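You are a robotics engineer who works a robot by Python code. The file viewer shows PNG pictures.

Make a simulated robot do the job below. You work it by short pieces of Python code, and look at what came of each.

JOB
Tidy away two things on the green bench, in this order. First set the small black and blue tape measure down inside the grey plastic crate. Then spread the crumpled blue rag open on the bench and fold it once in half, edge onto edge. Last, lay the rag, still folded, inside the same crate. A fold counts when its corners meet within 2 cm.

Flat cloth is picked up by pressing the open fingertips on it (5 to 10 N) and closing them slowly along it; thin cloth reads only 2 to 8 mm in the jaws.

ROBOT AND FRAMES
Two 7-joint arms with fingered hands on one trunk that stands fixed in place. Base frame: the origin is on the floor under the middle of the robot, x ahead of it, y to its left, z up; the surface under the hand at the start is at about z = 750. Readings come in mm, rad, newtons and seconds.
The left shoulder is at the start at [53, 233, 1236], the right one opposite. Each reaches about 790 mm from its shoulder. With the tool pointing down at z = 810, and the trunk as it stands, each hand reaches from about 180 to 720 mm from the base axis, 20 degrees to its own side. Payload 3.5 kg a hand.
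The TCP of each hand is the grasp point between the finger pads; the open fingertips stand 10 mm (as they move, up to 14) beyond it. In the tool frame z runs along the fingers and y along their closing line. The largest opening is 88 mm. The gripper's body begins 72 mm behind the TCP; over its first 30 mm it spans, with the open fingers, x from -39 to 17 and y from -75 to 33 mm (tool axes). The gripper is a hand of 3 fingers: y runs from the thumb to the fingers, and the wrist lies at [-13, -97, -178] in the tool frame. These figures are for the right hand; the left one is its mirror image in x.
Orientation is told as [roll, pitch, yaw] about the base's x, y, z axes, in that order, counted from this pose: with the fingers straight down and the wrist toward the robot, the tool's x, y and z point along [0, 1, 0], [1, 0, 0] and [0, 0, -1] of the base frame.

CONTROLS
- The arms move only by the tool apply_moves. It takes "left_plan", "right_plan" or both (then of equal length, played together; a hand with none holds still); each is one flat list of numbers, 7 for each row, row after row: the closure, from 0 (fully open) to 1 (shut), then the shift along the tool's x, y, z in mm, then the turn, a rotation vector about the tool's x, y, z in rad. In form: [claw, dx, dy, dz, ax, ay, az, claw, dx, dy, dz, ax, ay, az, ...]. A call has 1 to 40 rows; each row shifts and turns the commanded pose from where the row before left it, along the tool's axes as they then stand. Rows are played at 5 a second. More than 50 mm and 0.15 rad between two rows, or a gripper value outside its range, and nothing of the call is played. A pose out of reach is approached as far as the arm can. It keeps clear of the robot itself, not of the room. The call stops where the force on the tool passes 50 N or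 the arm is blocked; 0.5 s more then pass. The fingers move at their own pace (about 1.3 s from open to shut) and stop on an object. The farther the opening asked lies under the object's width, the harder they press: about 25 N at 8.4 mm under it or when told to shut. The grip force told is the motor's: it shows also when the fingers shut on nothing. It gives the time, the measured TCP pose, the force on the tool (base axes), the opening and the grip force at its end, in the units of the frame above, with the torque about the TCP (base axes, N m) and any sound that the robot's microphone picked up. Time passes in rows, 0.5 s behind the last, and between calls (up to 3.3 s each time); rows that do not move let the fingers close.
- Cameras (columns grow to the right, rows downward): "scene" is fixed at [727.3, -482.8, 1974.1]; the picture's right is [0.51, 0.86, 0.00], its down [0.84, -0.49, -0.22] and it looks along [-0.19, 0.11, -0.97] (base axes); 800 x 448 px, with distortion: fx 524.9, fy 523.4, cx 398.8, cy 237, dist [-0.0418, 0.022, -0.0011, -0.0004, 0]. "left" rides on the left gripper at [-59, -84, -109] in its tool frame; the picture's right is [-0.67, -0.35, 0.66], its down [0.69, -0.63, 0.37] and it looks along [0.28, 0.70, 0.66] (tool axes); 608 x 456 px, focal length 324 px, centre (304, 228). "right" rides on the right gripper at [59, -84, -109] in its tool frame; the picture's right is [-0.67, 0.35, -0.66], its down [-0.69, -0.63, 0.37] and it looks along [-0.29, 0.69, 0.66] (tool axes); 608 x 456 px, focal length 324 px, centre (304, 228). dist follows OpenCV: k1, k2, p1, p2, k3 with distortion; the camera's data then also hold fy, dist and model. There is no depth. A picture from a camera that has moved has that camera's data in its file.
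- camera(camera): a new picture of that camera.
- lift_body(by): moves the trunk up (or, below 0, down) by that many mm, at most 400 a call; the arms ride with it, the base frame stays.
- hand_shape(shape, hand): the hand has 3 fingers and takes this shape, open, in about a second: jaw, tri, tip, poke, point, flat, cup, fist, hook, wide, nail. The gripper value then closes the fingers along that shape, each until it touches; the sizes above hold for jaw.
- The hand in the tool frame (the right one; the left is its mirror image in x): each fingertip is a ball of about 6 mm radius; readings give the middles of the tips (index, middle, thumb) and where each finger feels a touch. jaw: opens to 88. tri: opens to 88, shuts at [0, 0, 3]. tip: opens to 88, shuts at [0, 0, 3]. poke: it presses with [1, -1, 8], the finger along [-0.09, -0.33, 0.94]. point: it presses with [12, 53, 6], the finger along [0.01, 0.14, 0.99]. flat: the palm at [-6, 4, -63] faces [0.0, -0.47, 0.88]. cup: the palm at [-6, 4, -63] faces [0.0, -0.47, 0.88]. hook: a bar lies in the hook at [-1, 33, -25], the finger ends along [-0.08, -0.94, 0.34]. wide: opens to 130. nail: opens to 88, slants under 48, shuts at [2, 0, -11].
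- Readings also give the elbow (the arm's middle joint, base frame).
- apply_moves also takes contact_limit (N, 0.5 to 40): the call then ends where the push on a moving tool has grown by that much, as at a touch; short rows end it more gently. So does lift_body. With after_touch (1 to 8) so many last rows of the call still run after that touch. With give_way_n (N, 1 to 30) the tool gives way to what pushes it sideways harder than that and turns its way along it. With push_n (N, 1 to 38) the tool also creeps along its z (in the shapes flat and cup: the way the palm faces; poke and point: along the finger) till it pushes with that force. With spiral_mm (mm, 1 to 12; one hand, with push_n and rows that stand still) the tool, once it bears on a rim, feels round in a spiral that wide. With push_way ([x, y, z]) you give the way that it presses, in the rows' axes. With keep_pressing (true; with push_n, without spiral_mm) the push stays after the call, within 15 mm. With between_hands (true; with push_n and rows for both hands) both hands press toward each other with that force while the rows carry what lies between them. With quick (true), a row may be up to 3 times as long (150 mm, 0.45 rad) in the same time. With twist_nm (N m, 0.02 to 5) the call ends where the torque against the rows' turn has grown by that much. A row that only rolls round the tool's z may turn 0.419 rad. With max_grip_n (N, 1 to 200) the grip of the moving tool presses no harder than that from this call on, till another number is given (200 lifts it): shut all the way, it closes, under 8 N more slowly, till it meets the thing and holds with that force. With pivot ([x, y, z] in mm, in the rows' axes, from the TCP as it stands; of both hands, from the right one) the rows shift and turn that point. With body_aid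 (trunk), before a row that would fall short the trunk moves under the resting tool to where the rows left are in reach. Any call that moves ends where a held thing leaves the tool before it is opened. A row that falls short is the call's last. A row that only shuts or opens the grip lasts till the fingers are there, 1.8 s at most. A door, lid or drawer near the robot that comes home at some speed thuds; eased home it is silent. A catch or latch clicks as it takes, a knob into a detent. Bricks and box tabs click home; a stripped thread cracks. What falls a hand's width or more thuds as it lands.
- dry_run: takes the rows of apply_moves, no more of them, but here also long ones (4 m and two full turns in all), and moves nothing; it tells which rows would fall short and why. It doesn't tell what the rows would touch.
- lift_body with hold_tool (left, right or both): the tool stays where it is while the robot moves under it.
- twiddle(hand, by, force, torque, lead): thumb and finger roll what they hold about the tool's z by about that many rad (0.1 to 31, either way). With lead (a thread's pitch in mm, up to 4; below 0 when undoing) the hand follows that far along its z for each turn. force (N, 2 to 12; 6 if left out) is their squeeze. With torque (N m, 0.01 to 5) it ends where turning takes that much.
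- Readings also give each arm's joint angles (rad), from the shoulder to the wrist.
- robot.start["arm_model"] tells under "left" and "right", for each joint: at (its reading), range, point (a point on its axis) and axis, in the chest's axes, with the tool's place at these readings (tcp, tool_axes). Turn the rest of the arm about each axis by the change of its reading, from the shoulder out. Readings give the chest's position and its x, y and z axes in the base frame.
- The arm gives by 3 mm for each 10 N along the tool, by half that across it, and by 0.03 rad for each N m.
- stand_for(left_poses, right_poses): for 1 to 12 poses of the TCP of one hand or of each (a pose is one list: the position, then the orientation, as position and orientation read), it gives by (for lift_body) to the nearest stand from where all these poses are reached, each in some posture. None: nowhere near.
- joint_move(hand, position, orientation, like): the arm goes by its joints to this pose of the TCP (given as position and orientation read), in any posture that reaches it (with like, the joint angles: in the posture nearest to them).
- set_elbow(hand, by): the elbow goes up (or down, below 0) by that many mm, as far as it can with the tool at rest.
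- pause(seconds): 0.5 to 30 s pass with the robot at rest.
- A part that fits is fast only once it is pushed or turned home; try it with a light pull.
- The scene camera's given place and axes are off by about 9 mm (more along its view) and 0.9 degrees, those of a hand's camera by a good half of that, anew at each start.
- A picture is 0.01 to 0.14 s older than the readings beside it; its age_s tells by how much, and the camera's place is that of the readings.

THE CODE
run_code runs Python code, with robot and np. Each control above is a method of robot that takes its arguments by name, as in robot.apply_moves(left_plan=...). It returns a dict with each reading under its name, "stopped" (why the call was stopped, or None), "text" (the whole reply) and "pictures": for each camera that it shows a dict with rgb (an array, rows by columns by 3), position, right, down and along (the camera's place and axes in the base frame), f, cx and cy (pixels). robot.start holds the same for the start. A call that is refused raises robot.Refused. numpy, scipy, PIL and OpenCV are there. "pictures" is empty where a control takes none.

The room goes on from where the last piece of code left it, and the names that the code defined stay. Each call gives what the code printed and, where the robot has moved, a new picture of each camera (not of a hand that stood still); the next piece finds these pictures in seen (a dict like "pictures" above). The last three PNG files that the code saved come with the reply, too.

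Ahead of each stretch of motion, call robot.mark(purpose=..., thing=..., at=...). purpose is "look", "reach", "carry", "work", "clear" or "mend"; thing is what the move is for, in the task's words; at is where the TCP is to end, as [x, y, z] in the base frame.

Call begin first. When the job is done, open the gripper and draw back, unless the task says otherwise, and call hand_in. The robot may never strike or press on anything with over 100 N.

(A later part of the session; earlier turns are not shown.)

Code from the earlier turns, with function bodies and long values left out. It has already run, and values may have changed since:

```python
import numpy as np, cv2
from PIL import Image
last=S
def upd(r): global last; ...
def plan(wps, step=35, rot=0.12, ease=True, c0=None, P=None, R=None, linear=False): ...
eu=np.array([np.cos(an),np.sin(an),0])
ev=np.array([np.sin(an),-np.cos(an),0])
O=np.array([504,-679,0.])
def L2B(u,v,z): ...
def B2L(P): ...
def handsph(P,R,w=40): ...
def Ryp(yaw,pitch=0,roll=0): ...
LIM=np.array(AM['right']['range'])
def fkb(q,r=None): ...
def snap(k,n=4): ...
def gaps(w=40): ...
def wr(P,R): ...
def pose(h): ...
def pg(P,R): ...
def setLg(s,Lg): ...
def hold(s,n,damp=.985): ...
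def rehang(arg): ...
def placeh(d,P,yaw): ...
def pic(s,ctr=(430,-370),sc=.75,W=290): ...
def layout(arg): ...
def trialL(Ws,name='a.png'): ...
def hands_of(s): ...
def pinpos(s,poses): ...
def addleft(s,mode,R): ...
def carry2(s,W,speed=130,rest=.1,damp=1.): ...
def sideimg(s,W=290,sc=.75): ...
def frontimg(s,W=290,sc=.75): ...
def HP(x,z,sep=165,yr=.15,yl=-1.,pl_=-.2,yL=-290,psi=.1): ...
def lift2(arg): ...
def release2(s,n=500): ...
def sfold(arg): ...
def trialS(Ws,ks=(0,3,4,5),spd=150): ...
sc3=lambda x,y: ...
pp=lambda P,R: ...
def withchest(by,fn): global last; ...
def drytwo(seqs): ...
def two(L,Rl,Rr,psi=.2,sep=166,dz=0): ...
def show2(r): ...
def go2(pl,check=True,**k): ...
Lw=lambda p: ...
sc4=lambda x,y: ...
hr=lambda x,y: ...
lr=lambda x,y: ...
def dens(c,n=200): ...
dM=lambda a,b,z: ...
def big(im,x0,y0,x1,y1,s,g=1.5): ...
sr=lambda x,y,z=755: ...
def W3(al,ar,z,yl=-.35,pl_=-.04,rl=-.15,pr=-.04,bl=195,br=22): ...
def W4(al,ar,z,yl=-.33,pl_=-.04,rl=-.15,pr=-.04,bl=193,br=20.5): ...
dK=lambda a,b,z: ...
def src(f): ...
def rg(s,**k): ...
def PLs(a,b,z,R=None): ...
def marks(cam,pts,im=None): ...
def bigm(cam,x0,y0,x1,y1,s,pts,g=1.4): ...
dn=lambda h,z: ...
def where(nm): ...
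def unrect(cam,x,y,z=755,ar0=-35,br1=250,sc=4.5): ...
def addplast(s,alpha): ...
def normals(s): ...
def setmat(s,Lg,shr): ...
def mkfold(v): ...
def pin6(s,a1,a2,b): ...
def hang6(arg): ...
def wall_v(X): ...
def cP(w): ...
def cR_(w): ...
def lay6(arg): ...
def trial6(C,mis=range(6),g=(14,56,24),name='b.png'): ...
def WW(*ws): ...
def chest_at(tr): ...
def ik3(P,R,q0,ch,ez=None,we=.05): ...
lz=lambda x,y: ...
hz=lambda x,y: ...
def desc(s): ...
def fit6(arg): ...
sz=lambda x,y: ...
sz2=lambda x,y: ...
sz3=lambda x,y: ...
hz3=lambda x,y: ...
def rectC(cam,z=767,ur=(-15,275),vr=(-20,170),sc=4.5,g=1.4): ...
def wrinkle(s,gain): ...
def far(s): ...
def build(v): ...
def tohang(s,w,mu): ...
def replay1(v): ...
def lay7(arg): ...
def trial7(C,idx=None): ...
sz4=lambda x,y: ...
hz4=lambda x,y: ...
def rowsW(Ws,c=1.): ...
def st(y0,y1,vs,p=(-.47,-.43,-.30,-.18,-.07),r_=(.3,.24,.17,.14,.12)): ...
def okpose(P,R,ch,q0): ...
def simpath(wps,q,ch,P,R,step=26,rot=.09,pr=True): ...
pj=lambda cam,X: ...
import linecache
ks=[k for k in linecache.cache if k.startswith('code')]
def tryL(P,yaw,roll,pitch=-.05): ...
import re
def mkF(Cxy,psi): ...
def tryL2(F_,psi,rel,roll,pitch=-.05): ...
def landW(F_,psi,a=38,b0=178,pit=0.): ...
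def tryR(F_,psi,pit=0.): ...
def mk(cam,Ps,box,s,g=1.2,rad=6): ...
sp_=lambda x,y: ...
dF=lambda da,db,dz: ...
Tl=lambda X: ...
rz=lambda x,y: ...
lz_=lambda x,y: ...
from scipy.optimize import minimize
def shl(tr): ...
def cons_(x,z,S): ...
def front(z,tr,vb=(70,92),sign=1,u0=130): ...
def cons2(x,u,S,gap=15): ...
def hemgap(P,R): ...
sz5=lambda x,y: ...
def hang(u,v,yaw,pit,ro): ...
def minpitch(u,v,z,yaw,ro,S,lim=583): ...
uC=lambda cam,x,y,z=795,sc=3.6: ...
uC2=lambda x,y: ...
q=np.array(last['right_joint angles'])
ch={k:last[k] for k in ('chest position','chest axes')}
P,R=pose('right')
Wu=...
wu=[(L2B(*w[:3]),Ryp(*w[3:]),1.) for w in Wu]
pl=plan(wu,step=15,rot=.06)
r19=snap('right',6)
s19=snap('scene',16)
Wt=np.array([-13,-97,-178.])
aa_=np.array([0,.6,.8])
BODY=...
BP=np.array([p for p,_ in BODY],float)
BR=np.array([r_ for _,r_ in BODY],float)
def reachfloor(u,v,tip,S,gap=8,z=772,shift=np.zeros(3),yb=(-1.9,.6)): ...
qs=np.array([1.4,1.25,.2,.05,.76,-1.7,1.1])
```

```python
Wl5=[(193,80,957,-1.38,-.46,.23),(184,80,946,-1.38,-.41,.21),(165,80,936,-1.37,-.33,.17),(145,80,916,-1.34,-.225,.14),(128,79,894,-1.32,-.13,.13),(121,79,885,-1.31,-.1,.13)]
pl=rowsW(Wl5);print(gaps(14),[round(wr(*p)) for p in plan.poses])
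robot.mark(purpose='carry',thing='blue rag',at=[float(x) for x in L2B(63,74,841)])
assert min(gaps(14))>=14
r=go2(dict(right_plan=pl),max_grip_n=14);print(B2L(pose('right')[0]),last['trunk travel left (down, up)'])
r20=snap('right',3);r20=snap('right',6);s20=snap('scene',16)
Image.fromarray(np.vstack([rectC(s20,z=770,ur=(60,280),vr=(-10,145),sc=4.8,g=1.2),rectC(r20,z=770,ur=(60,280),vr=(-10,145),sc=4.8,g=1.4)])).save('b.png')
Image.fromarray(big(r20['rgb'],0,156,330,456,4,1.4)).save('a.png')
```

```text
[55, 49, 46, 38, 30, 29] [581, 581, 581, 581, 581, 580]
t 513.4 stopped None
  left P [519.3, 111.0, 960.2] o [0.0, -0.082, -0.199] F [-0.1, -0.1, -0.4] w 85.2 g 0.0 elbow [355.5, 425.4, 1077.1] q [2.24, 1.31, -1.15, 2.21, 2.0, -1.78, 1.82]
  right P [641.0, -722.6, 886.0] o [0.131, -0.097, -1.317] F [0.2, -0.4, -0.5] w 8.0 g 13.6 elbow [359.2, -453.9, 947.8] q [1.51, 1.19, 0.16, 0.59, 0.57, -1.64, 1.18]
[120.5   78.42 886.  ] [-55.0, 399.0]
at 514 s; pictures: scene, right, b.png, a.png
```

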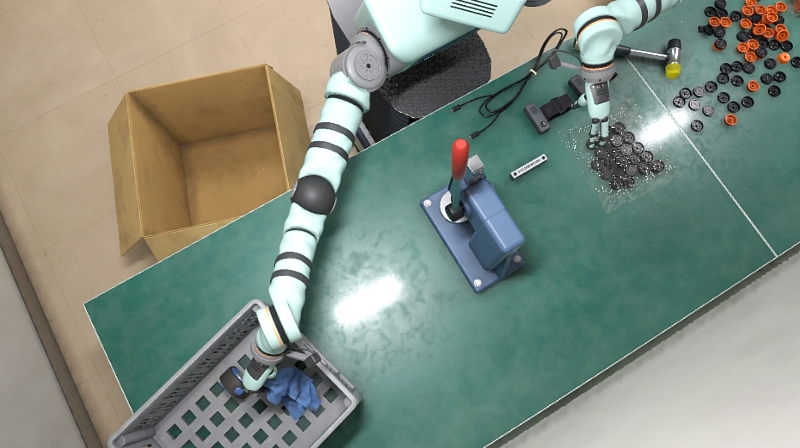

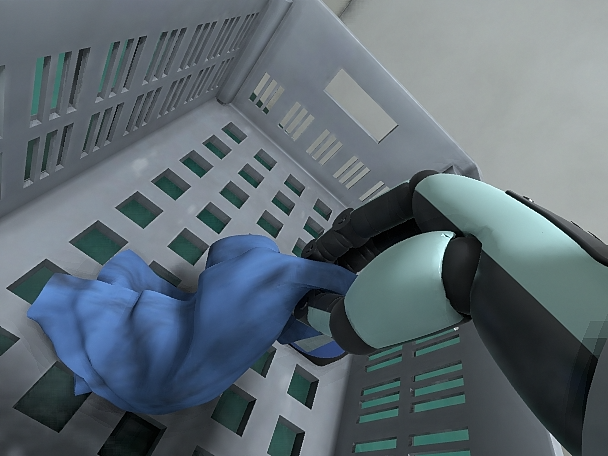

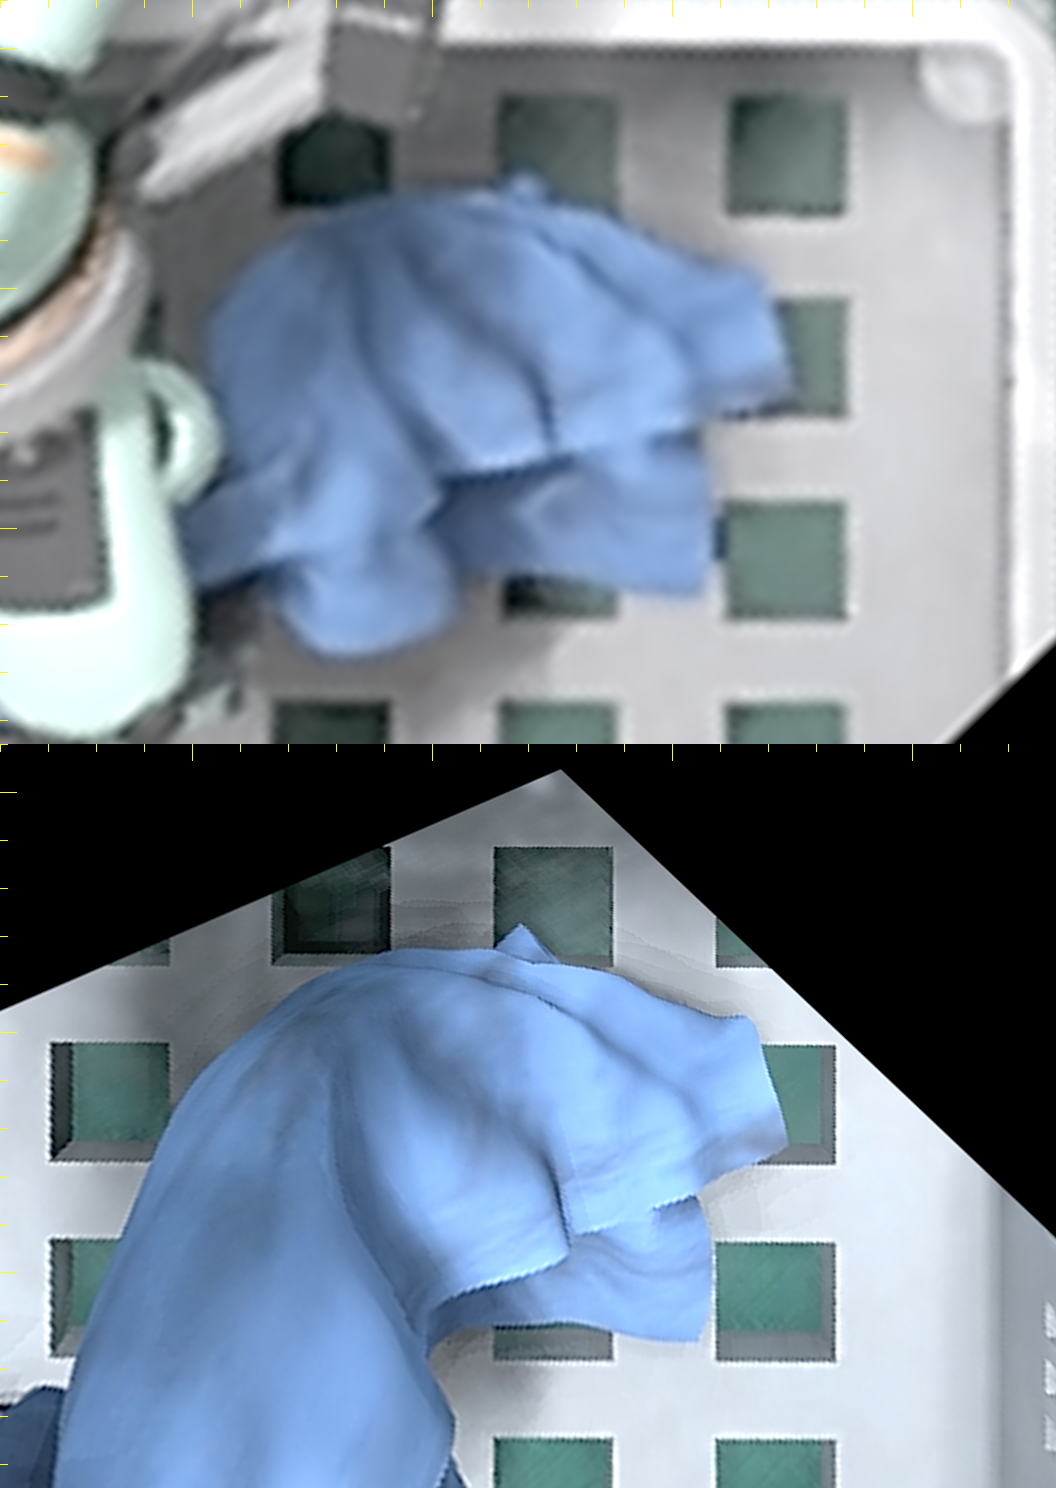

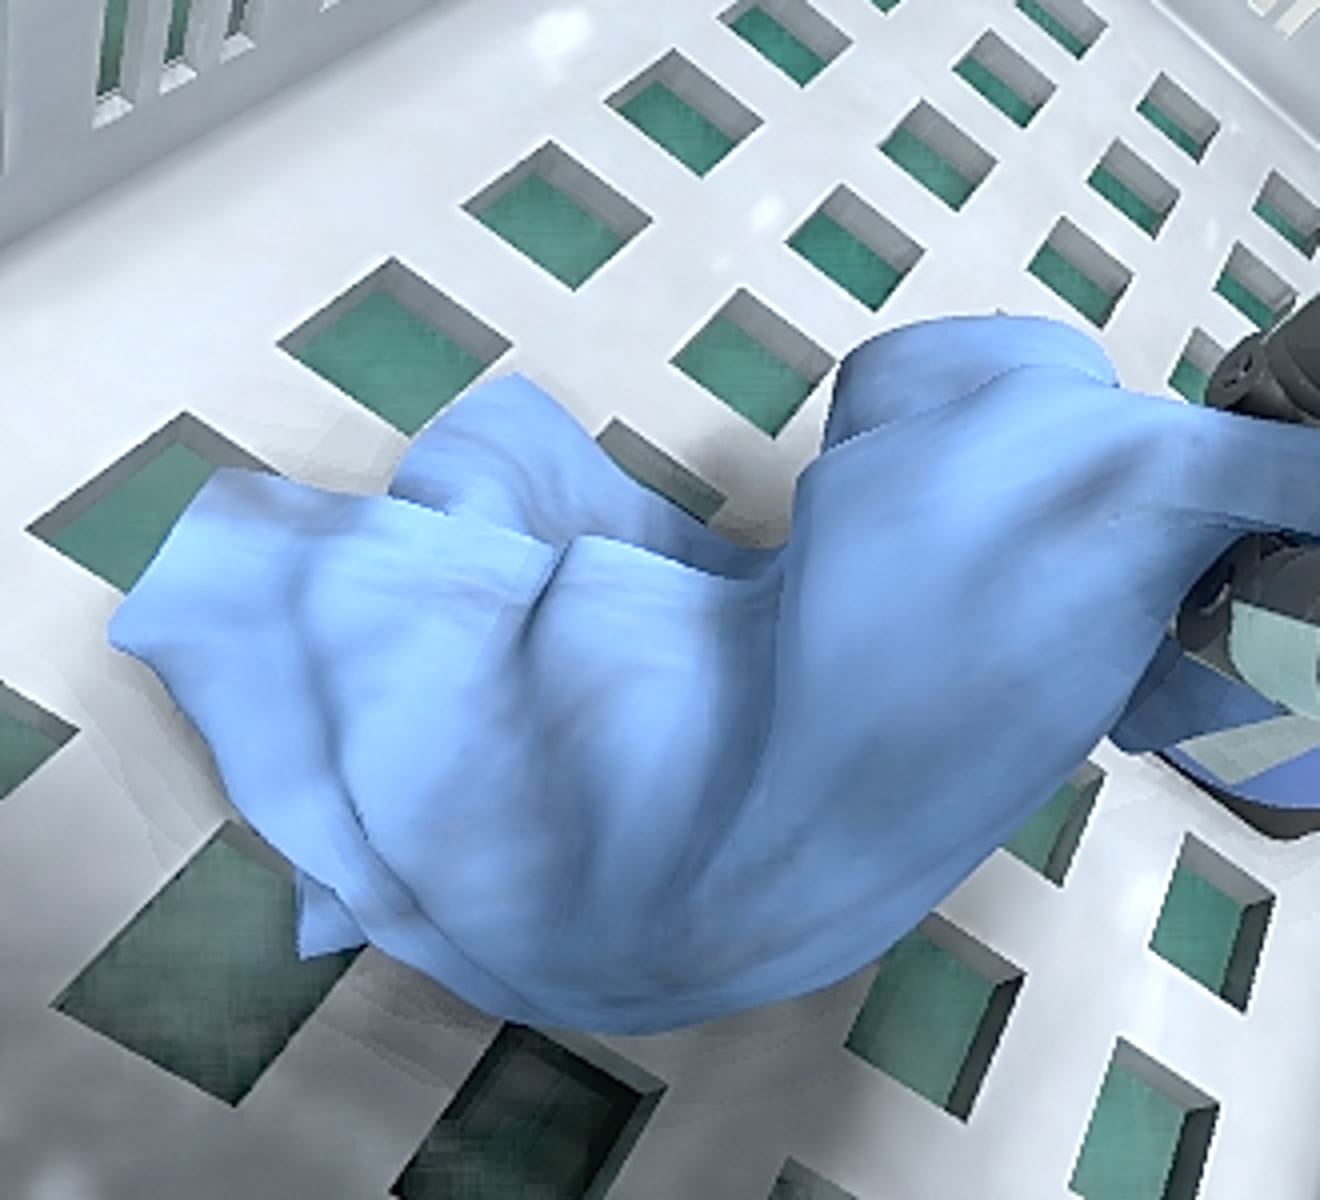

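```python
sh=fkb(np.array(last['right_joint angles']))[2][1];off=sh-shl(-55);print(sh,off)
dsh=-(.49*eu+.87*ev)*45
for nm,S in (('now',sh),('trunk low',shl(-3)+off),('crate 45 nearer',sh-dsh),('both',shl(-3)+off-dsh)):
    print(nm)
    for u in (100,125,150,175):
        print('  ',u,[(yaw,ro,float(minpitch(u,72,945,yaw,ro,S,583) or 0)) for yaw in (-1.3,-1.5) for ro in (0,.15,.3)])
```

```text
[ 157.75 -234.22  946.52] [-3.36 -1.88 -6.28]
now
   100 [(-1.3, 0, -0.15), (-1.3, 0.15, -0.06), (-1.3, 0.3, 0.02), (-1.5, 0, -0.24), (-1.5, 0.15, -0.11), (-1.5, 0.3, 0.02)]
   125 [(-1.3, 0, -0.23), (-1.3, 0.15, -0.14), (-1.3, 0.3, -0.05), (-1.5, 0, -0.36), (-1.5, 0.15, -0.2), (-1.5, 0.3, -0.06)]
   150 [(-1.3, 0, -0.33), (-1.3, 0.15, -0.22), (-1.3, 0.3, -0.13), (-1.5, 0, -0.51), (-1.5, 0.15, -0.32), (-1.5, 0.3, -0.16)]
   175 [(-1.3, 0, -0.45), (-1.3, 0.15, -0.32), (-1.3, 0.3, -0.22), (-1.5, 0, -0.73), (-1.5, 0.15, -0.47), (-1.5, 0.3, -0.28)]
trunk low
   100 [(-1.3, 0, -0.16), (-1.3, 0.15, -0.09), (-1.3, 0.3, -0.02), (-1.5, 0, -0.24), (-1.5, 0.15, -0.13), (-1.5, 0.3, -0.01)]
   125 [(-1.3, 0, -0.24), (-1.3, 0.15, -0.15), (-1.3, 0.3, -0.08), (-1.5, 0, -0.34), (-1.5, 0.15, -0.21), (-1.5, 0.3, -0.08)]
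   150 [(-1.3, 0, -0.32), (-1.3, 0.15, -0.23), (-1.3, 0.3, -0.14), (-1.5, 0, -0.45), (-1.5, 0.15, -0.3), (-1.5, 0.3, -0.17)]
   175 [(-1.3, 0, -0.41), (-1.3, 0.15, -0.31), (-1.3, 0.3, -0.22), (-1.5, 0, -0.59), (-1.5, 0.15, -0.41), (-1.5, 0.3, -0.26)]
crate 45 nearer
   100 [(-1.3, 0, 0.1), (-1.3, 0.15, 0.18), (-1.3, 0.3, 0.25), (-1.5, 0, 0.06), (-1.5, 0.15, 0.18), (-1.5, 0.3, 0.25)]
   125 [(-1.3, 0, 0.03), (-1.3, 0.15, 0.11), (-1.3, 0.3, 0.2), (-1.5, 0, -0.03), (-1.5, 0.15, 0.1), (-1.5, 0.3, 0.23)]
   150 [(-1.3, 0, -0.05), (-1.3, 0.15, 0.04), (-1.3, 0.3, 0.13), (-1.5, 0, -0.14), (-1.5, 0.15, 0.01), (-1.5, 0.3, 0.15)]
   175 [(-1.3, 0, -0.14), (-1.3, 0.15, -0.04), (-1.3, 0.3, 0.06), (-1.5, 0, -0.26), (-1.5, 0.15, -0.1), (-1.5, 0.3, 0.05)]
both
   100 [(-1.3, 0, 0.06), (-1.3, 0.15, 0.13), (-1.3, 0.3, 0.21), (-1.5, 0, 0.02), (-1.5, 0.15, 0.13), (-1.5, 0.3, 0.24)]
   125 [(-1.3, 0, 0.0), (-1.3, 0.15, 0.08), (-1.3, 0.3, 0.16), (-1.5, 0, -0.06), (-1.5, 0.15, 0.06), (-1.5, 0.3, 0.18)]
   150 [(-1.3, 0, -0.07), (-1.3, 0.15, 0.01), (-1.3, 0.3, 0.1), (-1.5, 0, -0.15), (-1.5, 0.15, -0.02), (-1.5, 0.3, 0.11)]
   175 [(-1.3, 0, -0.15), (-1.3, 0.15, -0.06), (-1.3, 0.3, 0.03), (-1.5, 0, -0.25), (-1.5, 0.15, -0.11), (-1.5, 0.3, 0.03)]
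at 514 s; pictures: none, as the robot has not moved
```

```python
q=np.array(last['right_joint angles']);ch={k:last[k] for k in ('chest position','chest axes')};P,R=pose('right')
Wu=[(120,78,912,-1.32,-.11,.13),(116,76,945,-1.33,-.125,.13),(108,74,972,-1.34,-.12,.13)]
wu=[(L2B(*w[:3]),Ryp(*w[3:]),1.) for w in Wu];print([round(wr(*w[:2])) for w in wu])
simpath(wu,q,ch,P,R,step=12,rot=.06);pl=plan(wu,step=12,rot=.06);print(gaps(14))
robot.mark(purpose='mend',thing='blue rag',at=[float(x) for x in wu[-1][0]])
assert min(gaps(14))>=14
r=go2(dict(right_plan=pl),max_grip_n=14);print(B2L(pose('right')[0]),last['trunk travel left (down, up)'])
r21=snap('right',3);r21=snap('right',6);s21=snap('scene',16)
Image.fromarray(rectC(s21,z=795,ur=(60,220),vr=(0,140),sc=7,g=1.25)).save('b.png')
Image.fromarray(big(r21['rgb'],0,216,320,456,4,1.5)).save('a.png')
```

```text
[583, 586, 589]
 n 9 err 0.0 press 206 wall 84 margin 0.34 hand 31 elbow [[367, -453, 958], [370, -445, 996]] ([369, -439, 1022], 588) [ 1.87  1.23  0.01  0.37  0.44 -1.64  1.11]
[31, 36, 43, 51, 59, 68, 76, 80, 82]
t 516.4 stopped None
  left P [519.4, 110.9, 960.1] o [-0.001, -0.079, -0.199] F [0.4, 1.0, 0.9] w 85.2 g 0.0 elbow [355.5, 425.4, 1077.1] q [2.24, 1.31, -1.15, 2.21, 2.0, -1.78, 1.82]
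  right P [626.1, -722.5, 970.2] o [0.133, -0.123, -1.335] F [-0.1, -0.1, -1.5] w 8.0 g 14.2 elbow [367.3, -443.0, 1009.7] q [1.81, 1.23, 0.06, 0.46, 0.47, -1.69, 1.13]
[106.16  74.36 970.2 ] [-55.0, 399.0]
at 517 s; pictures: scene, right, b.png, a.png
```

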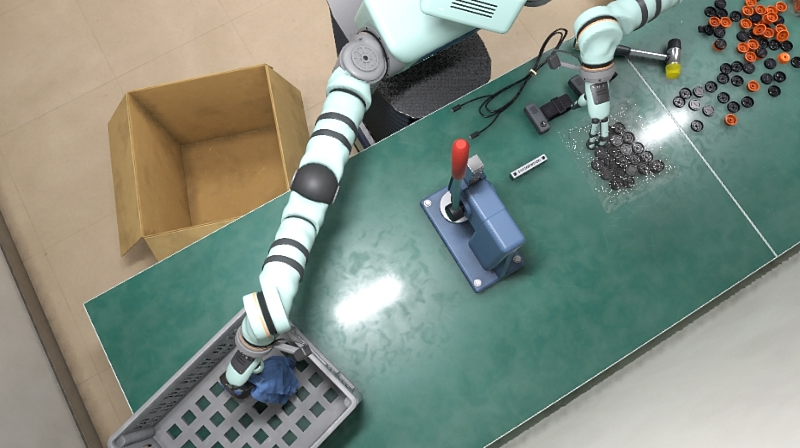

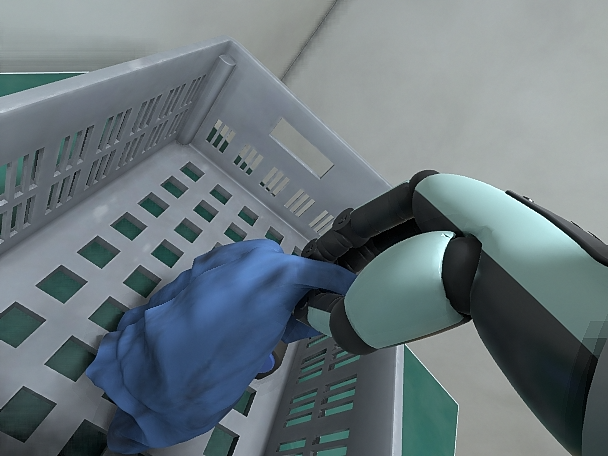

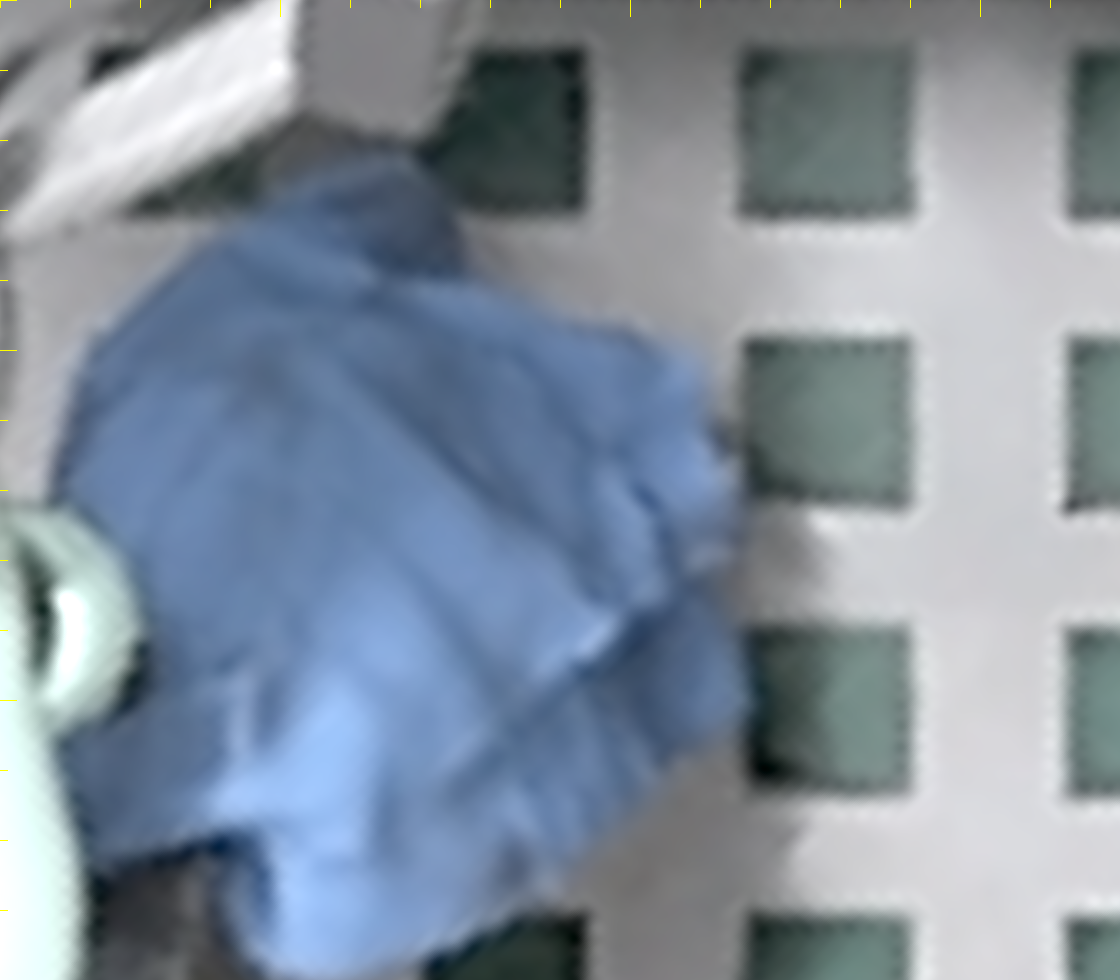

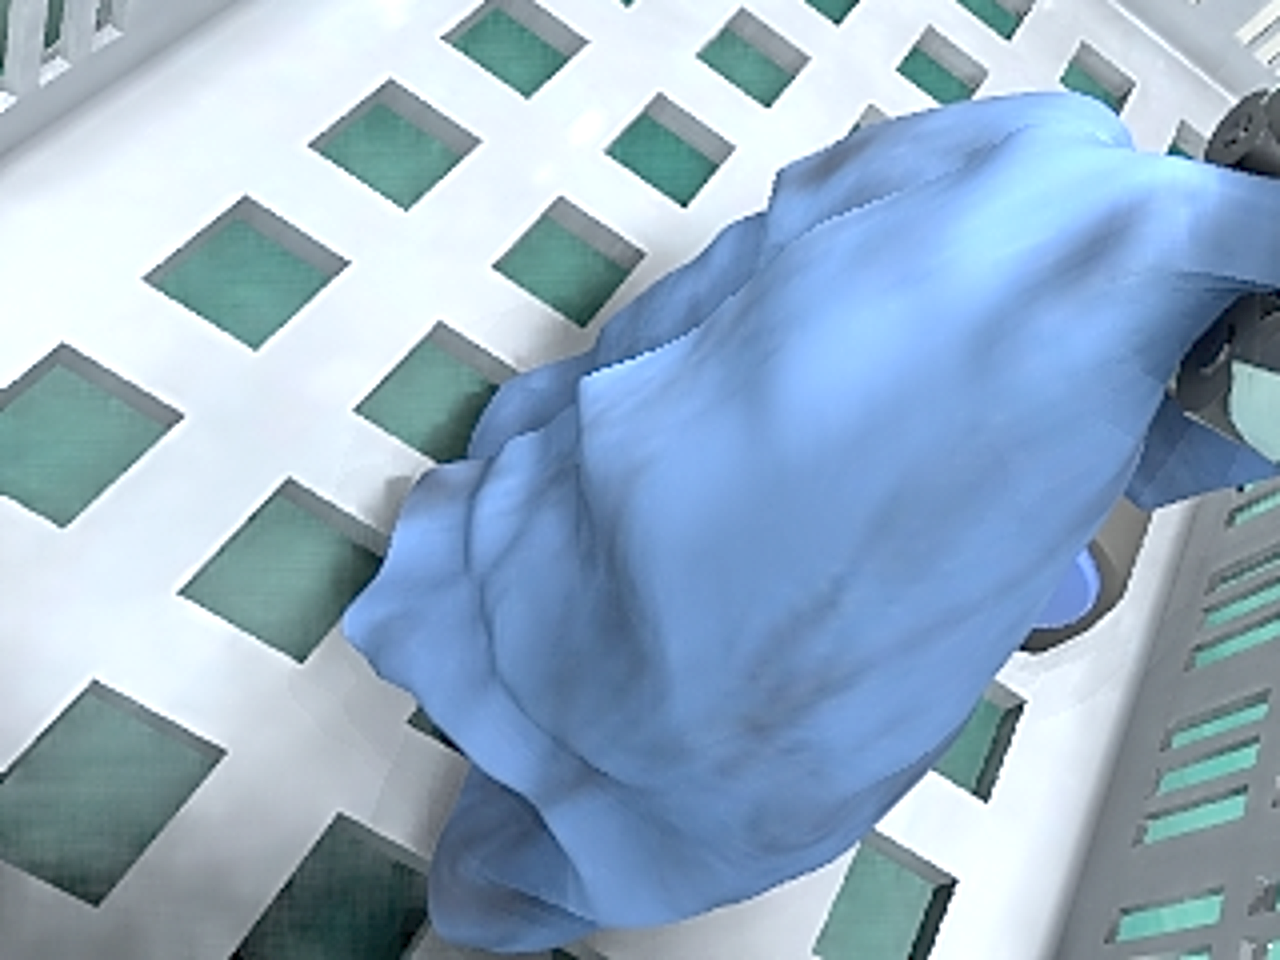

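```python
O_orig=O.copy();eu_orig=eu.copy();ev_orig=ev.copy()
def with_crate(d,phi=0.):
    c_,s_=np.cos(phi),np.sin(phi);Rm=np.array([[c_,-s_,0],[s_,c_,0],[0,0,1]]);M=O_orig+45*eu_orig-23*ev_orig
    return M+np.array([d[0],d[1],0])+Rm@(O_orig-M),Rm@eu_orig,Rm@ev_orig
src(B2L)
def testpose(u,v,z,dyaw,pit,ro,ch_,q0,w=70):
    yaw=np.arctan2(eu[1],eu[0])+dyaw;P_=L2B(u,v,z);R_=Ryp(yaw,pit,ro);qq=q0.copy()
    for it in range(4): qq,e,g,E,d=ik3(P_,R_,qq,ch_,ez=1120,we=.01)
    hs=handsph(P_,R_,w);dd=wall_v(np.array([p for p,_ in hs]))-np.array([r_ for _,r_ in hs])
    return dict(err=round(e,1),fore=g,hand=(round(dd.min()),int(dd.argmin())),wr=d,E=E,margin=round(float(np.minimum(qq-LIM[:,0],LIM[:,1]-qq).min()),2),q=qq.round(1).tolist())
q0=np.array([1.4,1.8,-1.5,1.4,2.0,-.6,0.])
try:
  for d in ((-160,160),(-175,180)):
    O,eu,ev=with_crate(d);print(d,'outer corners',[L2B(u,v,0)[:2].round().tolist() for u,v in ((-20,-32),(282,-32),(-20,372))])
    for tr in (-125,-55):
        print(' trunk',tr)
        for nm,a in (('touch',(190,115,945,0,.2,.25)),('release',(200,255,778,0,0,-.25)),('release0',(200,255,778,-.25,0,-.1)),('crimp',(195,100,776,-.35,0,.2))):
            print('   ',nm,testpose(*a,chest_at(tr),q0))
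finally:
    O,eu,ev=O_orig.copy(),eu_orig.copy(),ev_orig.copy()
```

```text
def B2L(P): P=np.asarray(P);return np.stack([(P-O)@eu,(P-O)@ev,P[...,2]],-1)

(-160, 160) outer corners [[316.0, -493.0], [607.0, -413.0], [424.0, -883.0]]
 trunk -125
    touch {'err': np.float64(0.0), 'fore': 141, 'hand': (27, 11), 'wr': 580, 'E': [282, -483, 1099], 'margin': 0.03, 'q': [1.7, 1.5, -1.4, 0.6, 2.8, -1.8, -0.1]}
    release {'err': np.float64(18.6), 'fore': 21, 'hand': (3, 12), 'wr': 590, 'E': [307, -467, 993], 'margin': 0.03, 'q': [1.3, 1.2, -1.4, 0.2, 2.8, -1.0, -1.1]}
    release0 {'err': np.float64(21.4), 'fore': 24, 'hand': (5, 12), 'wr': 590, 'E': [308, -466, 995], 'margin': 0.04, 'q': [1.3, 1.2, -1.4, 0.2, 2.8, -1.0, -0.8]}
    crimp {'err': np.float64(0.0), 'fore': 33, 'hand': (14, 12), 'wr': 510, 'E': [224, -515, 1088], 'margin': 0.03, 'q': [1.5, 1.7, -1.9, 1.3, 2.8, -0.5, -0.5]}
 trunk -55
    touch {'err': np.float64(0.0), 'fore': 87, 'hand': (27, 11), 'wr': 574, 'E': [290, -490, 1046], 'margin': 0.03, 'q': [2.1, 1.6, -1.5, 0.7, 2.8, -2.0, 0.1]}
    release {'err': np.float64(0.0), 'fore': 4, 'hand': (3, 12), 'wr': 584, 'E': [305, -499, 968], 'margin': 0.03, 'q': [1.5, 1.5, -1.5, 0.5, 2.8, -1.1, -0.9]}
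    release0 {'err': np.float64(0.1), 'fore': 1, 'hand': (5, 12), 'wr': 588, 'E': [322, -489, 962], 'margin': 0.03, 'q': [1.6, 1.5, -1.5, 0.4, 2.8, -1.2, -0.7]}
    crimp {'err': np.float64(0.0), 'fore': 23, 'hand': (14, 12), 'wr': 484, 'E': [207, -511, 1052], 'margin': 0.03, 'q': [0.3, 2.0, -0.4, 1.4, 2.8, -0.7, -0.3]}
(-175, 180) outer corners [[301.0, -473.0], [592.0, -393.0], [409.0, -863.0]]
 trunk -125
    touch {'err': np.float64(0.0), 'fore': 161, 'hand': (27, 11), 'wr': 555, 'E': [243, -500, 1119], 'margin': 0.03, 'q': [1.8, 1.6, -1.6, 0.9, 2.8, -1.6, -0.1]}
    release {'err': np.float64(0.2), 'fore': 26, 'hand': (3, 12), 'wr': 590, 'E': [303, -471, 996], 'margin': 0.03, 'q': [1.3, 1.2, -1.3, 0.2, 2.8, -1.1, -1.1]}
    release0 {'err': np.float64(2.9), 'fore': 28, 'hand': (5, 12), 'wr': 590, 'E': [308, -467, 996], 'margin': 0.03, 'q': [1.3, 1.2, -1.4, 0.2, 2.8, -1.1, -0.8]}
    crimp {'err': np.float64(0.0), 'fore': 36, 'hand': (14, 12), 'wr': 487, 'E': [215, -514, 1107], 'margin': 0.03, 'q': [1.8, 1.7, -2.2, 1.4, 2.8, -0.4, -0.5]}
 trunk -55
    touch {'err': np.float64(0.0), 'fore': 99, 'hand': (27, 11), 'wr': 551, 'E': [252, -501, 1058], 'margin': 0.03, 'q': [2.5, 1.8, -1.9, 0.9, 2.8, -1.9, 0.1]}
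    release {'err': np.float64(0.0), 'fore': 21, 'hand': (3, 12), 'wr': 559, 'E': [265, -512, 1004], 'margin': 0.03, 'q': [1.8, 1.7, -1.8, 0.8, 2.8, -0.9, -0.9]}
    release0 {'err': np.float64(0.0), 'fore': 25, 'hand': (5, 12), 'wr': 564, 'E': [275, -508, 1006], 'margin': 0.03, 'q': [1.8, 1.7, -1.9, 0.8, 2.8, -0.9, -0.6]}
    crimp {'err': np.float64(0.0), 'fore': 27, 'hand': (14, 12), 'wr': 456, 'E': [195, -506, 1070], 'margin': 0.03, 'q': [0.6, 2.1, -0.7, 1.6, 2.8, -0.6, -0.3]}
at 517 s; pictures: none, as the robot has not moved
```

```python
q0=np.array([1.6,1.4,-1.0,.9,.9,-1.2,1.4]);H=-np.pi/2
try:
  for d,phi in (((-130,135),0),((-150,150),0),((-130,135),.15),((-120,130),.25)):
    O,eu,ev=with_crate(d,phi);print(d,phi,'outer corners',[L2B(u,v,0)[:2].round().tolist() for u,v in ((-20,-32),(282,-32),(-20,372),(282,372))])
    for tr in (-125,-55):
        print(' trunk',tr)
        for nm,a in (('touch',(185,255,945,H-.15,.15,.25)),('mid',(115,255,835,H-.1,.05,.12)),('release',(54,255,778,H,0,-.05)),('crimp',(200,255,776,H-.2,0,.35))):
            t_=testpose(*a,chest_at(tr),q0,w=60);print('   ',nm,{k:(float(v) if k=='err' else v) for k,v in t_.items()})
finally:
    O,eu,ev=O_orig.copy(),eu_orig.copy(),ev_orig.copy()
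```

```text
(-130, 135) 0 outer corners [[346.0, -518.0], [637.0, -438.0], [454.0, -908.0], [745.0, -828.0]]
 trunk -125
    touch {'err': 27.7, 'fore': 128, 'hand': (49, 11), 'wr': 590, 'E': [330, -448, 1081], 'margin': 0.16, 'q': [1.7, 1.3, -1.6, 0.2, 2.0, -1.2, 1.3]}
    mid {'err': 0.1, 'fore': 73, 'hand': (35, 12), 'wr': 589, 'E': [313, -466, 1047], 'margin': 0.07, 'q': [1.6, 1.3, -2.5, 0.3, 2.8, -1.0, 1.0]}
    release {'err': 0.0, 'fore': 21, 'hand': (8, 2), 'wr': 573, 'E': [287, -485, 1065], 'margin': 0.03, 'q': [1.7, 1.4, -2.5, 0.7, 2.4, -0.7, 1.1]}
    crimp {'err': 14.7, 'fore': 4, 'hand': (9, 6), 'wr': 590, 'E': [335, -439, 986], 'margin': 0.16, 'q': [1.4, 1.1, -1.6, 0.2, 1.9, -0.8, 1.4]}
 trunk -55
    touch {'err': 21.1, 'fore': 91, 'hand': (49, 11), 'wr': 590, 'E': [354, -450, 1038], 'margin': 0.16, 'q': [2.1, 1.4, -1.6, 0.2, 1.9, -1.5, 1.2]}
    mid {'err': 0.0, 'fore': 69, 'hand': (35, 12), 'wr': 568, 'E': [288, -491, 1044], 'margin': 0.03, 'q': [2.3, 1.6, -2.5, 0.7, 2.2, -1.1, 1.3]}
    release {'err': 0.0, 'fore': 14, 'hand': (8, 2), 'wr': 546, 'E': [248, -511, 1033], 'margin': 0.03, 'q': [2.3, 1.8, -2.5, 1.0, 1.9, -1.0, 1.3]}
    crimp {'err': 0.0, 'fore': 25, 'hand': (9, 6), 'wr': 571, 'E': [339, -470, 1011], 'margin': 0.03, 'q': [2.1, 1.4, -2.5, 0.7, 2.3, -0.7, 1.5]}
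(-150, 150) 0 outer corners [[326.0, -503.0], [617.0, -423.0], [434.0, -893.0], [725.0, -813.0]]
 trunk -125
    touch {'err': 9.7, 'fore': 130, 'hand': (49, 11), 'wr': 590, 'E': [328, -449, 1085], 'margin': 0.16, 'q': [1.7, 1.3, -1.6, 0.2, 2.1, -1.3, 1.3]}
    mid {'err': 0.0, 'fore': 88, 'hand': (35, 12), 'wr': 565, 'E': [280, -483, 1105], 'margin': 0.03, 'q': [1.9, 1.5, -2.5, 0.8, 2.3, -0.8, 1.3]}
    release {'err': 0.0, 'fore': 22, 'hand': (8, 2), 'wr': 550, 'E': [261, -496, 1095], 'margin': 0.03, 'q': [1.8, 1.5, -2.5, 0.9, 2.0, -0.7, 1.3]}
    crimp {'err': 0.0, 'fore': 36, 'hand': (9, 6), 'wr': 584, 'E': [332, -449, 1030], 'margin': 0.03, 'q': [1.6, 1.2, -2.5, 0.5, 2.5, -0.6, 1.4]}
 trunk -55
    touch {'err': 4.4, 'fore': 89, 'hand': (49, 11), 'wr': 590, 'E': [351, -450, 1043], 'margin': 0.16, 'q': [2.1, 1.4, -1.6, 0.2, 2.0, -1.6, 1.3]}
    mid {'err': 0.0, 'fore': 68, 'hand': (35, 12), 'wr': 545, 'E': [246, -507, 1048], 'margin': 0.03, 'q': [2.6, 1.8, -2.5, 1.0, 1.9, -1.2, 1.5]}
    release {'err': 0.0, 'fore': 11, 'hand': (8, 2), 'wr': 519, 'E': [205, -523, 1023], 'margin': 0.63, 'q': [1.6, 1.9, -1.6, 1.2, 1.7, -1.1, 1.4]}
    crimp {'err': 0.0, 'fore': 44, 'hand': (9, 6), 'wr': 548, 'E': [306, -485, 1034], 'margin': 0.03, 'q': [2.2, 1.6, -2.5, 1.0, 1.9, -0.7, 1.8]}
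(-130, 135) 0.15 outer corners [[348.0, -528.0], [624.0, -405.0], [513.0, -897.0], [788.0, -774.0]]
 trunk -125
    touch {'err': 28.0, 'fore': 130, 'hand': (49, 11), 'wr': 590, 'E': [341, -436, 1081], 'margin': 0.16, 'q': [1.7, 1.2, -1.6, 0.2, 2.1, -1.2, 1.1]}
    mid {'err': 2.4, 'fore': 61, 'hand': (35, 12), 'wr': 590, 'E': [327, -453, 1027], 'margin': 0.16, 'q': [1.5, 1.2, -1.6, 0.2, 2.1, -1.1, 1.0]}
    release {'err': 0.0, 'fore': 21, 'hand': (8, 2), 'wr': 581, 'E': [305, -473, 1047], 'margin': 0.03, 'q': [1.6, 1.3, -2.5, 0.5, 2.6, -0.7, 0.8]}
    crimp {'err': 13.6, 'fore': 3, 'hand': (9, 6), 'wr': 590, 'E': [345, -428, 986], 'margin': 0.16, 'q': [1.4, 1.1, -1.6, 0.2, 1.9, -0.7, 1.3]}
 trunk -55
    touch {'err': 20.3, 'fore': 94, 'hand': (49, 11), 'wr': 590, 'E': [366, -438, 1038], 'margin': 0.16, 'q': [2.1, 1.3, -1.6, 0.2, 2.0, -1.5, 1.1]}
    mid {'err': 0.0, 'fore': 72, 'hand': (35, 12), 'wr': 570, 'E': [308, -481, 1044], 'margin': 0.03, 'q': [2.3, 1.5, -2.5, 0.7, 2.3, -1.0, 1.1]}
    release {'err': 0.0, 'fore': 17, 'hand': (8, 2), 'wr': 552, 'E': [273, -501, 1034], 'margin': 0.03, 'q': [2.3, 1.7, -2.5, 0.9, 2.0, -0.9, 1.1]}
    crimp {'err': 0.0, 'fore': 26, 'hand': (9, 6), 'wr': 569, 'E': [348, -462, 1015], 'margin': 0.03, 'q': [2.1, 1.4, -2.5, 0.7, 2.3, -0.7, 1.4]}
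(-120, 130) 0.25 outer corners [[360.0, -539.0], [623.0, -390.0], [561.0, -890.0], [823.0, -740.0]]
 trunk -125
    touch {'err': 34.9, 'fore': 130, 'hand': (49, 11), 'wr': 590, 'E': [349, -427, 1080], 'margin': 0.16, 'q': [1.7, 1.2, -1.6, 0.2, 2.1, -1.2, 1.1]}
    mid {'err': 11.6, 'fore': 59, 'hand': (35, 12), 'wr': 590, 'E': [336, -445, 1026], 'margin': 0.16, 'q': [1.5, 1.2, -1.6, 0.2, 2.1, -1.0, 0.9]}
    release {'err': 3.8, 'fore': 16, 'hand': (8, 2), 'wr': 590, 'E': [319, -457, 996], 'margin': 0.16, 'q': [1.3, 1.2, -1.6, 0.2, 2.1, -0.9, 0.7]}
    crimp {'err': 20.4, 'fore': 0, 'hand': (9, 6), 'wr': 590, 'E': [352, -419, 986], 'margin': 0.16, 'q': [1.4, 1.0, -1.6, 0.2, 2.0, -0.7, 1.2]}
 trunk -55
    touch {'err': 26.0, 'fore': 96, 'hand': (49, 11), 'wr': 590, 'E': [375, -430, 1037], 'margin': 0.16, 'q': [2.1, 1.3, -1.6, 0.2, 2.0, -1.4, 1.1]}
    mid {'err': 0.0, 'fore': 64, 'hand': (35, 12), 'wr': 580, 'E': [337, -466, 1030], 'margin': 0.03, 'q': [2.2, 1.4, -2.5, 0.6, 2.6, -1.0, 0.9]}
    release {'err': 0.0, 'fore': 19, 'hand': (8, 2), 'wr': 564, 'E': [304, -489, 1026], 'margin': 0.03, 'q': [2.2, 1.6, -2.5, 0.8, 2.2, -0.8, 0.9]}
    crimp {'err': 0.0, 'fore': 18, 'hand': (9, 6), 'wr': 575, 'E': [365, -449, 1004], 'margin': 0.03, 'q': [2.1, 1.3, -2.5, 0.6, 2.5, -0.7, 1.2]}
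at 517 s; pictures: none, as the robot has not moved
```

```python
def scan(u,v,z,dyaw,pit,ro,ch_,w=60):
    yaw=np.arctan2(eu[1],eu[0])+dyaw;P_=L2B(u,v,z);R_=Ryp(yaw,pit,ro);out=[]
    qq=np.array([1.5,1.3,-.3,.8,.9,-1.2,.5])
    for ez in range(930,1200,22):
        for it in range(3): qq,e,g,E,d=ik3(P_,R_,qq,ch_,ez=ez,we=.04)
        m=np.minimum(qq-LIM[:,0],LIM[:,1]-qq).min()
        if e<1: out.append((min(g/40,m/.3),g,round(float(m),2),E,qq.round(1).tolist()))
    hs=handsph(P_,R_,w);dd=wall_v(np.array([p for p,_ in hs]))-np.array([r_ for _,r_ in hs])
    b=max(out,key=lambda x:x[0]) if out else None
    return ('hand',round(dd.min()),int(dd.argmin()),'wr',d,b[1:] if b else None)
try:
  for d,phi in (((-160,160),0),((-175,175),-.15)):
    O,eu,ev=with_crate(d,phi);print(d,phi,'outer corners',[L2B(u,v,0)[:2].round().tolist() for u,v in ((-20,-32),(282,-32),(-20,372),(282,372))])
    for tr in (-125,-70):
        print(' trunk',tr)
        for nm,a in (('U touch',(185,250,945,H-.15,.12,.25)),('U rel',(62,250,785,H,0,-.05)),('U crimp',(195,250,776,H-.15,0,.35)),
                     ('V touch',(185,105,945,-.35,.15,.2)),('V rel',(165,250,785,-.3,0,-.15)),('V crimp',(190,110,776,-.5,0,.2))):
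            print('   ',nm,scan(*a,chest_at(tr)))
finally:
    O,eu,ev=O_orig.copy(),eu_orig.copy(),ev_orig.copy()
```

```text
(-160, 160) 0 outer corners [[316.0, -493.0], [607.0, -413.0], [424.0, -883.0], [715.0, -803.0]]
 trunk -125
    U touch ('hand', 54, 11, 'wr', 581, (76, 0.52, [332, -449, 1031], [1.4, 1.1, 0.6, 0.6, 0.4, -1.7, 1.3]))
    U rel ('hand', 16, 2, 'wr', 534, (29, 0.74, [217, -518, 1084], [1.5, 1.7, -1.8, 1.1, 1.7, -0.9, 1.5]))
    U crimp ('hand', 18, 6, 'wr', 563, (56, 0.34, [298, -477, 1062], [1.6, 1.4, -2.2, 0.8, 1.9, -0.6, 1.8]))
    V touch ('hand', 40, 11, 'wr', 531, (108, 0.72, [220, -521, 1040], [0.9, 1.5, -0.2, 1.1, 2.1, -1.7, 0.5]))
    V rel ('hand', 36, 6, 'wr', 589, (19, 0.22, [294, -477, 991], [1.1, 1.2, 0.1, 0.3, 1.4, -1.2, -0.6]))
    V crimp ('hand', 23, 3, 'wr', 503, (28, 0.36, [211, -520, 1084], [1.4, 1.7, -1.7, 1.3, 2.5, -0.5, -0.1]))
 trunk -70
    U touch ('hand', 54, 11, 'wr', 574, (103, 0.64, [291, -487, 1062], [2.1, 1.6, -1.6, 0.7, 1.9, -1.5, 1.5]))
    U rel ('hand', 16, 2, 'wr', 513, (21, 0.65, [194, -524, 1039], [0.6, 1.9, -0.7, 1.2, 1.7, -1.1, 1.5]))
    U crimp ('hand', 18, 6, 'wr', 534, (39, 0.34, [274, -501, 1040], [2.0, 1.7, -2.2, 1.1, 1.7, -0.8, 1.9]))
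    V touch ('hand', 40, 11, 'wr', 528, (68, 0.59, [239, -522, 996], [1.0, 1.6, 0.0, 1.1, 2.3, -1.9, 0.6]))
    V rel ('hand', 36, 6, 'wr', 565, (17, 0.34, [253, -518, 996], [1.3, 1.7, -1.2, 0.8, 2.5, -0.9, -0.5]))
    V crimp ('hand', 23, 3, 'wr', 496, (17, 0.46, [190, -524, 1040], [-0.3, 1.9, 0.2, 1.4, 2.4, -0.6, 0.1]))
(-175, 175) -0.15 outer corners [[301.0, -469.0], [601.0, -433.0], [349.0, -870.0], [648.0, -834.0]]
 trunk -125
    U touch ('hand', 54, 11, 'wr', 558, (150, 0.84, [233, -507, 1106], [1.6, 1.7, -1.4, 0.9, 1.8, -1.5, 1.8]))
    U rel ('hand', 16, 2, 'wr', 506, (29, 0.55, [181, -523, 1106], [1.6, 1.8, -2.0, 1.3, 1.6, -1.0, 1.8]))
    U crimp ('hand', 18, 6, 'wr', 541, (44, 0.83, [245, -509, 1062], [1.4, 1.6, -1.7, 1.0, 1.5, -0.8, 2.1]))
    V touch ('hand', 40, 11, 'wr', 508, (115, 0.76, [180, -533, 1040], [0.5, 1.6, 0.1, 1.2, 2.1, -1.7, 0.6]))
    V rel ('hand', 36, 6, 'wr', 558, (28, 0.51, [207, -525, 1040], [0.9, 1.6, -1.1, 0.8, 2.4, -0.7, -0.4]))
    V crimp ('hand', 23, 3, 'wr', 480, (31, 0.54, [189, -522, 1106], [1.6, 1.8, -2.0, 1.5, 2.2, -0.3, 0.2]))
 trunk -70
    U touch ('hand', 54, 11, 'wr', 554, (108, 0.78, [240, -508, 1062], [2.1, 1.8, -1.6, 0.9, 1.9, -1.6, 1.8]))
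    U rel ('hand', 16, 2, 'wr', 498, (19, 0.12, [147, -530, 1040], [-1.0, 1.8, 1.0, 1.3, 1.6, -1.3, 1.7]))
    U crimp ('hand', 18, 6, 'wr', 513, (32, 0.51, [231, -517, 1040], [1.9, 1.8, -2.1, 1.2, 1.5, -0.9, 2.1]))
    V touch ('hand', 40, 11, 'wr', 521, (79, 0.62, [199, -532, 996], [0.5, 1.7, 0.4, 1.2, 2.2, -1.9, 0.8]))
    V rel ('hand', 36, 6, 'wr', 540, (28, 0.33, [208, -523, 1038], [1.8, 1.9, -1.9, 1.1, 2.5, -0.7, -0.4]))
    V crimp ('hand', 23, 3, 'wr', 470, (14, 0.15, [154, -530, 1040], [-1.0, 1.8, 1.0, 1.5, 2.1, -0.6, 0.5]))
at 517 s; pictures: none, as the robot has not moved
```

```python
q=np.array(last['right_joint angles']);ch={k:last[k] for k in ('chest position','chest axes')};P,R=pose('right')
Wu=[(108,68,1015,-1.3,-.33,.13),(116,56,1072,-1.2,-.54,.12)]
wu=[(L2B(*w[:3]),Ryp(*w[3:]),1.) for w in Wu];print([round(wr(*w[:2])) for w in wu])
simpath(wu,q,ch,P,R,step=20,rot=.08);pl=plan(wu,step=20,rot=.08);print(gaps(14))
robot.mark(purpose='mend',thing='blue rag',at=[405.,-395.,765.])
r=go2(dict(right_plan=pl),max_grip_n=14)
r=robot.lift_body(by=70);upd(r);show2(r);print(B2L(pose('right')[0]),last['trunk travel left (down, up)'])
q=np.array(last['right_joint angles']);ch={k:last[k] for k in ('chest position','chest axes')};P,R=pose('right');sh=fkb(q)[2][1]
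F6=mkF((398,-213),.28)
wpA3=[(L2B(118,-110,1143),Ryp(-.9,-.4,.05),1.),((520,-450,1085),Ryp(-.35,-.1,.1),1.),((430,-350,1010),Ryp(-.05,.15,.18),1.),(F6(42,196,975),Ryp(0,.28,.2),1.)]
print(F6(42,196,975),F6(110,205,0),F6(25,35,0))
for ez in (None,1105,1125):
    qa=q.copy()
    if ez:
        for it in range(25): qa,e,g,E,d=ik3(P,R,qa,ch,ez=ez,we=.05)
    print(ez,qa.round(2));simpath(wpA3,qa,ch,P,R)
```

```text
[564, 544]
 n 7 err 0.0 press 216 wall 149 margin 0.5 hand 87 elbow [[367, -448, 1000], [353, -464, 970]] ([352, -465, 970], 544) [ 1.56  1.27  0.1   0.99  0.5  -1.68  1.08]
[85, 93, 103, 114, 127, 141, 149]
t 519.2 stopped None
  left P [519.4, 110.9, 960.1] o [-0.001, -0.079, -0.199] F [0.4, -0.7, 0.7] w 85.2 g 0.1 elbow [356.3, 424.5, 1077.6] q [2.25, 1.31, -1.14, 2.21, 2.0, -1.79, 1.82]
  right P [632.4, -703.4, 1072.4] o [0.119, -0.529, -1.204] F [0.2, 0.3, -0.3] w 7.9 g 14.2 elbow [347.8, -466.2, 976.3] q [1.59, 1.3, 0.03, 0.98, 0.56, -1.7, 1.11]
t 521.0 stopped None
  left P [522.2, 111.7, 1025.7] o [-0.003, -0.08, -0.199] F [-0.2, -0.1, -0.2] w 85.2 g 0.1 elbow [326.9, 420.8, 1160.0] q [2.06, 1.24, -1.2, 2.12, 1.86, -1.66, 1.71]
  right P [632.9, -701.5, 1140.9] o [0.109, -0.533, -1.197] F [0.2, 1.1, -0.4] w 7.9 g 13.6 elbow [351.5, -424.5, 1064.8] q [1.58, 1.04, 0.3, 0.8, 0.08, -1.49, 0.91]
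[ 118.3    55.92 1140.9 ] [-125.0, 329.0]
[ 365.37 -251.52  975.  ] [ 297.53 -261.66    0.  ] [ 426.2  -401.55    0.  ]
None [ 1.58  1.04  0.3   0.8   0.08 -1.49  0.91]
 n 26 err 3.3 press 10 wall 240 margin 0.03 hand 79 elbow [[358, -421, 1053], [392, -362, 1005], [418, -289, 1021], [420, -193, 1080], [395, -114, 1104], [346, -29, 1078]] ([346, -29, 1078], 245) [ 2.17 -0.37  1.46  2.48 -0.38 -2.83 -0.25]
1105 [ 1.66  1.37 -0.64  0.79  0.82 -1.47  1.29]
 n 26 err 0.0 press 140 wall 255 margin 0.05 hand 79 elbow [[296, -473, 1101], [255, -498, 1101], [202, -514, 1117], [127, -510, 1161], [92, -499, 1179], [121, -507, 1167]] ([121, -507, 1167], 250) [ 1.17  2.08 -0.47  2.46  2.36 -1.36  1.42]
1125 [ 1.81  1.44 -1.01  0.8   0.99 -1.41  1.36]
 n 26 err 0.0 press 140 wall 268 margin 0.03 hand 79 elbow [[283, -475, 1124], [235, -498, 1133], [187, -511, 1140], [134, -516, 1146], [102, -515, 1150], [130, -515, 1151]] ([130, -515, 1151], 245) [ 1.55  2.02 -0.82  2.48  2.34 -1.45  1.48]
at 521 s; pictures: scene, right, left
```

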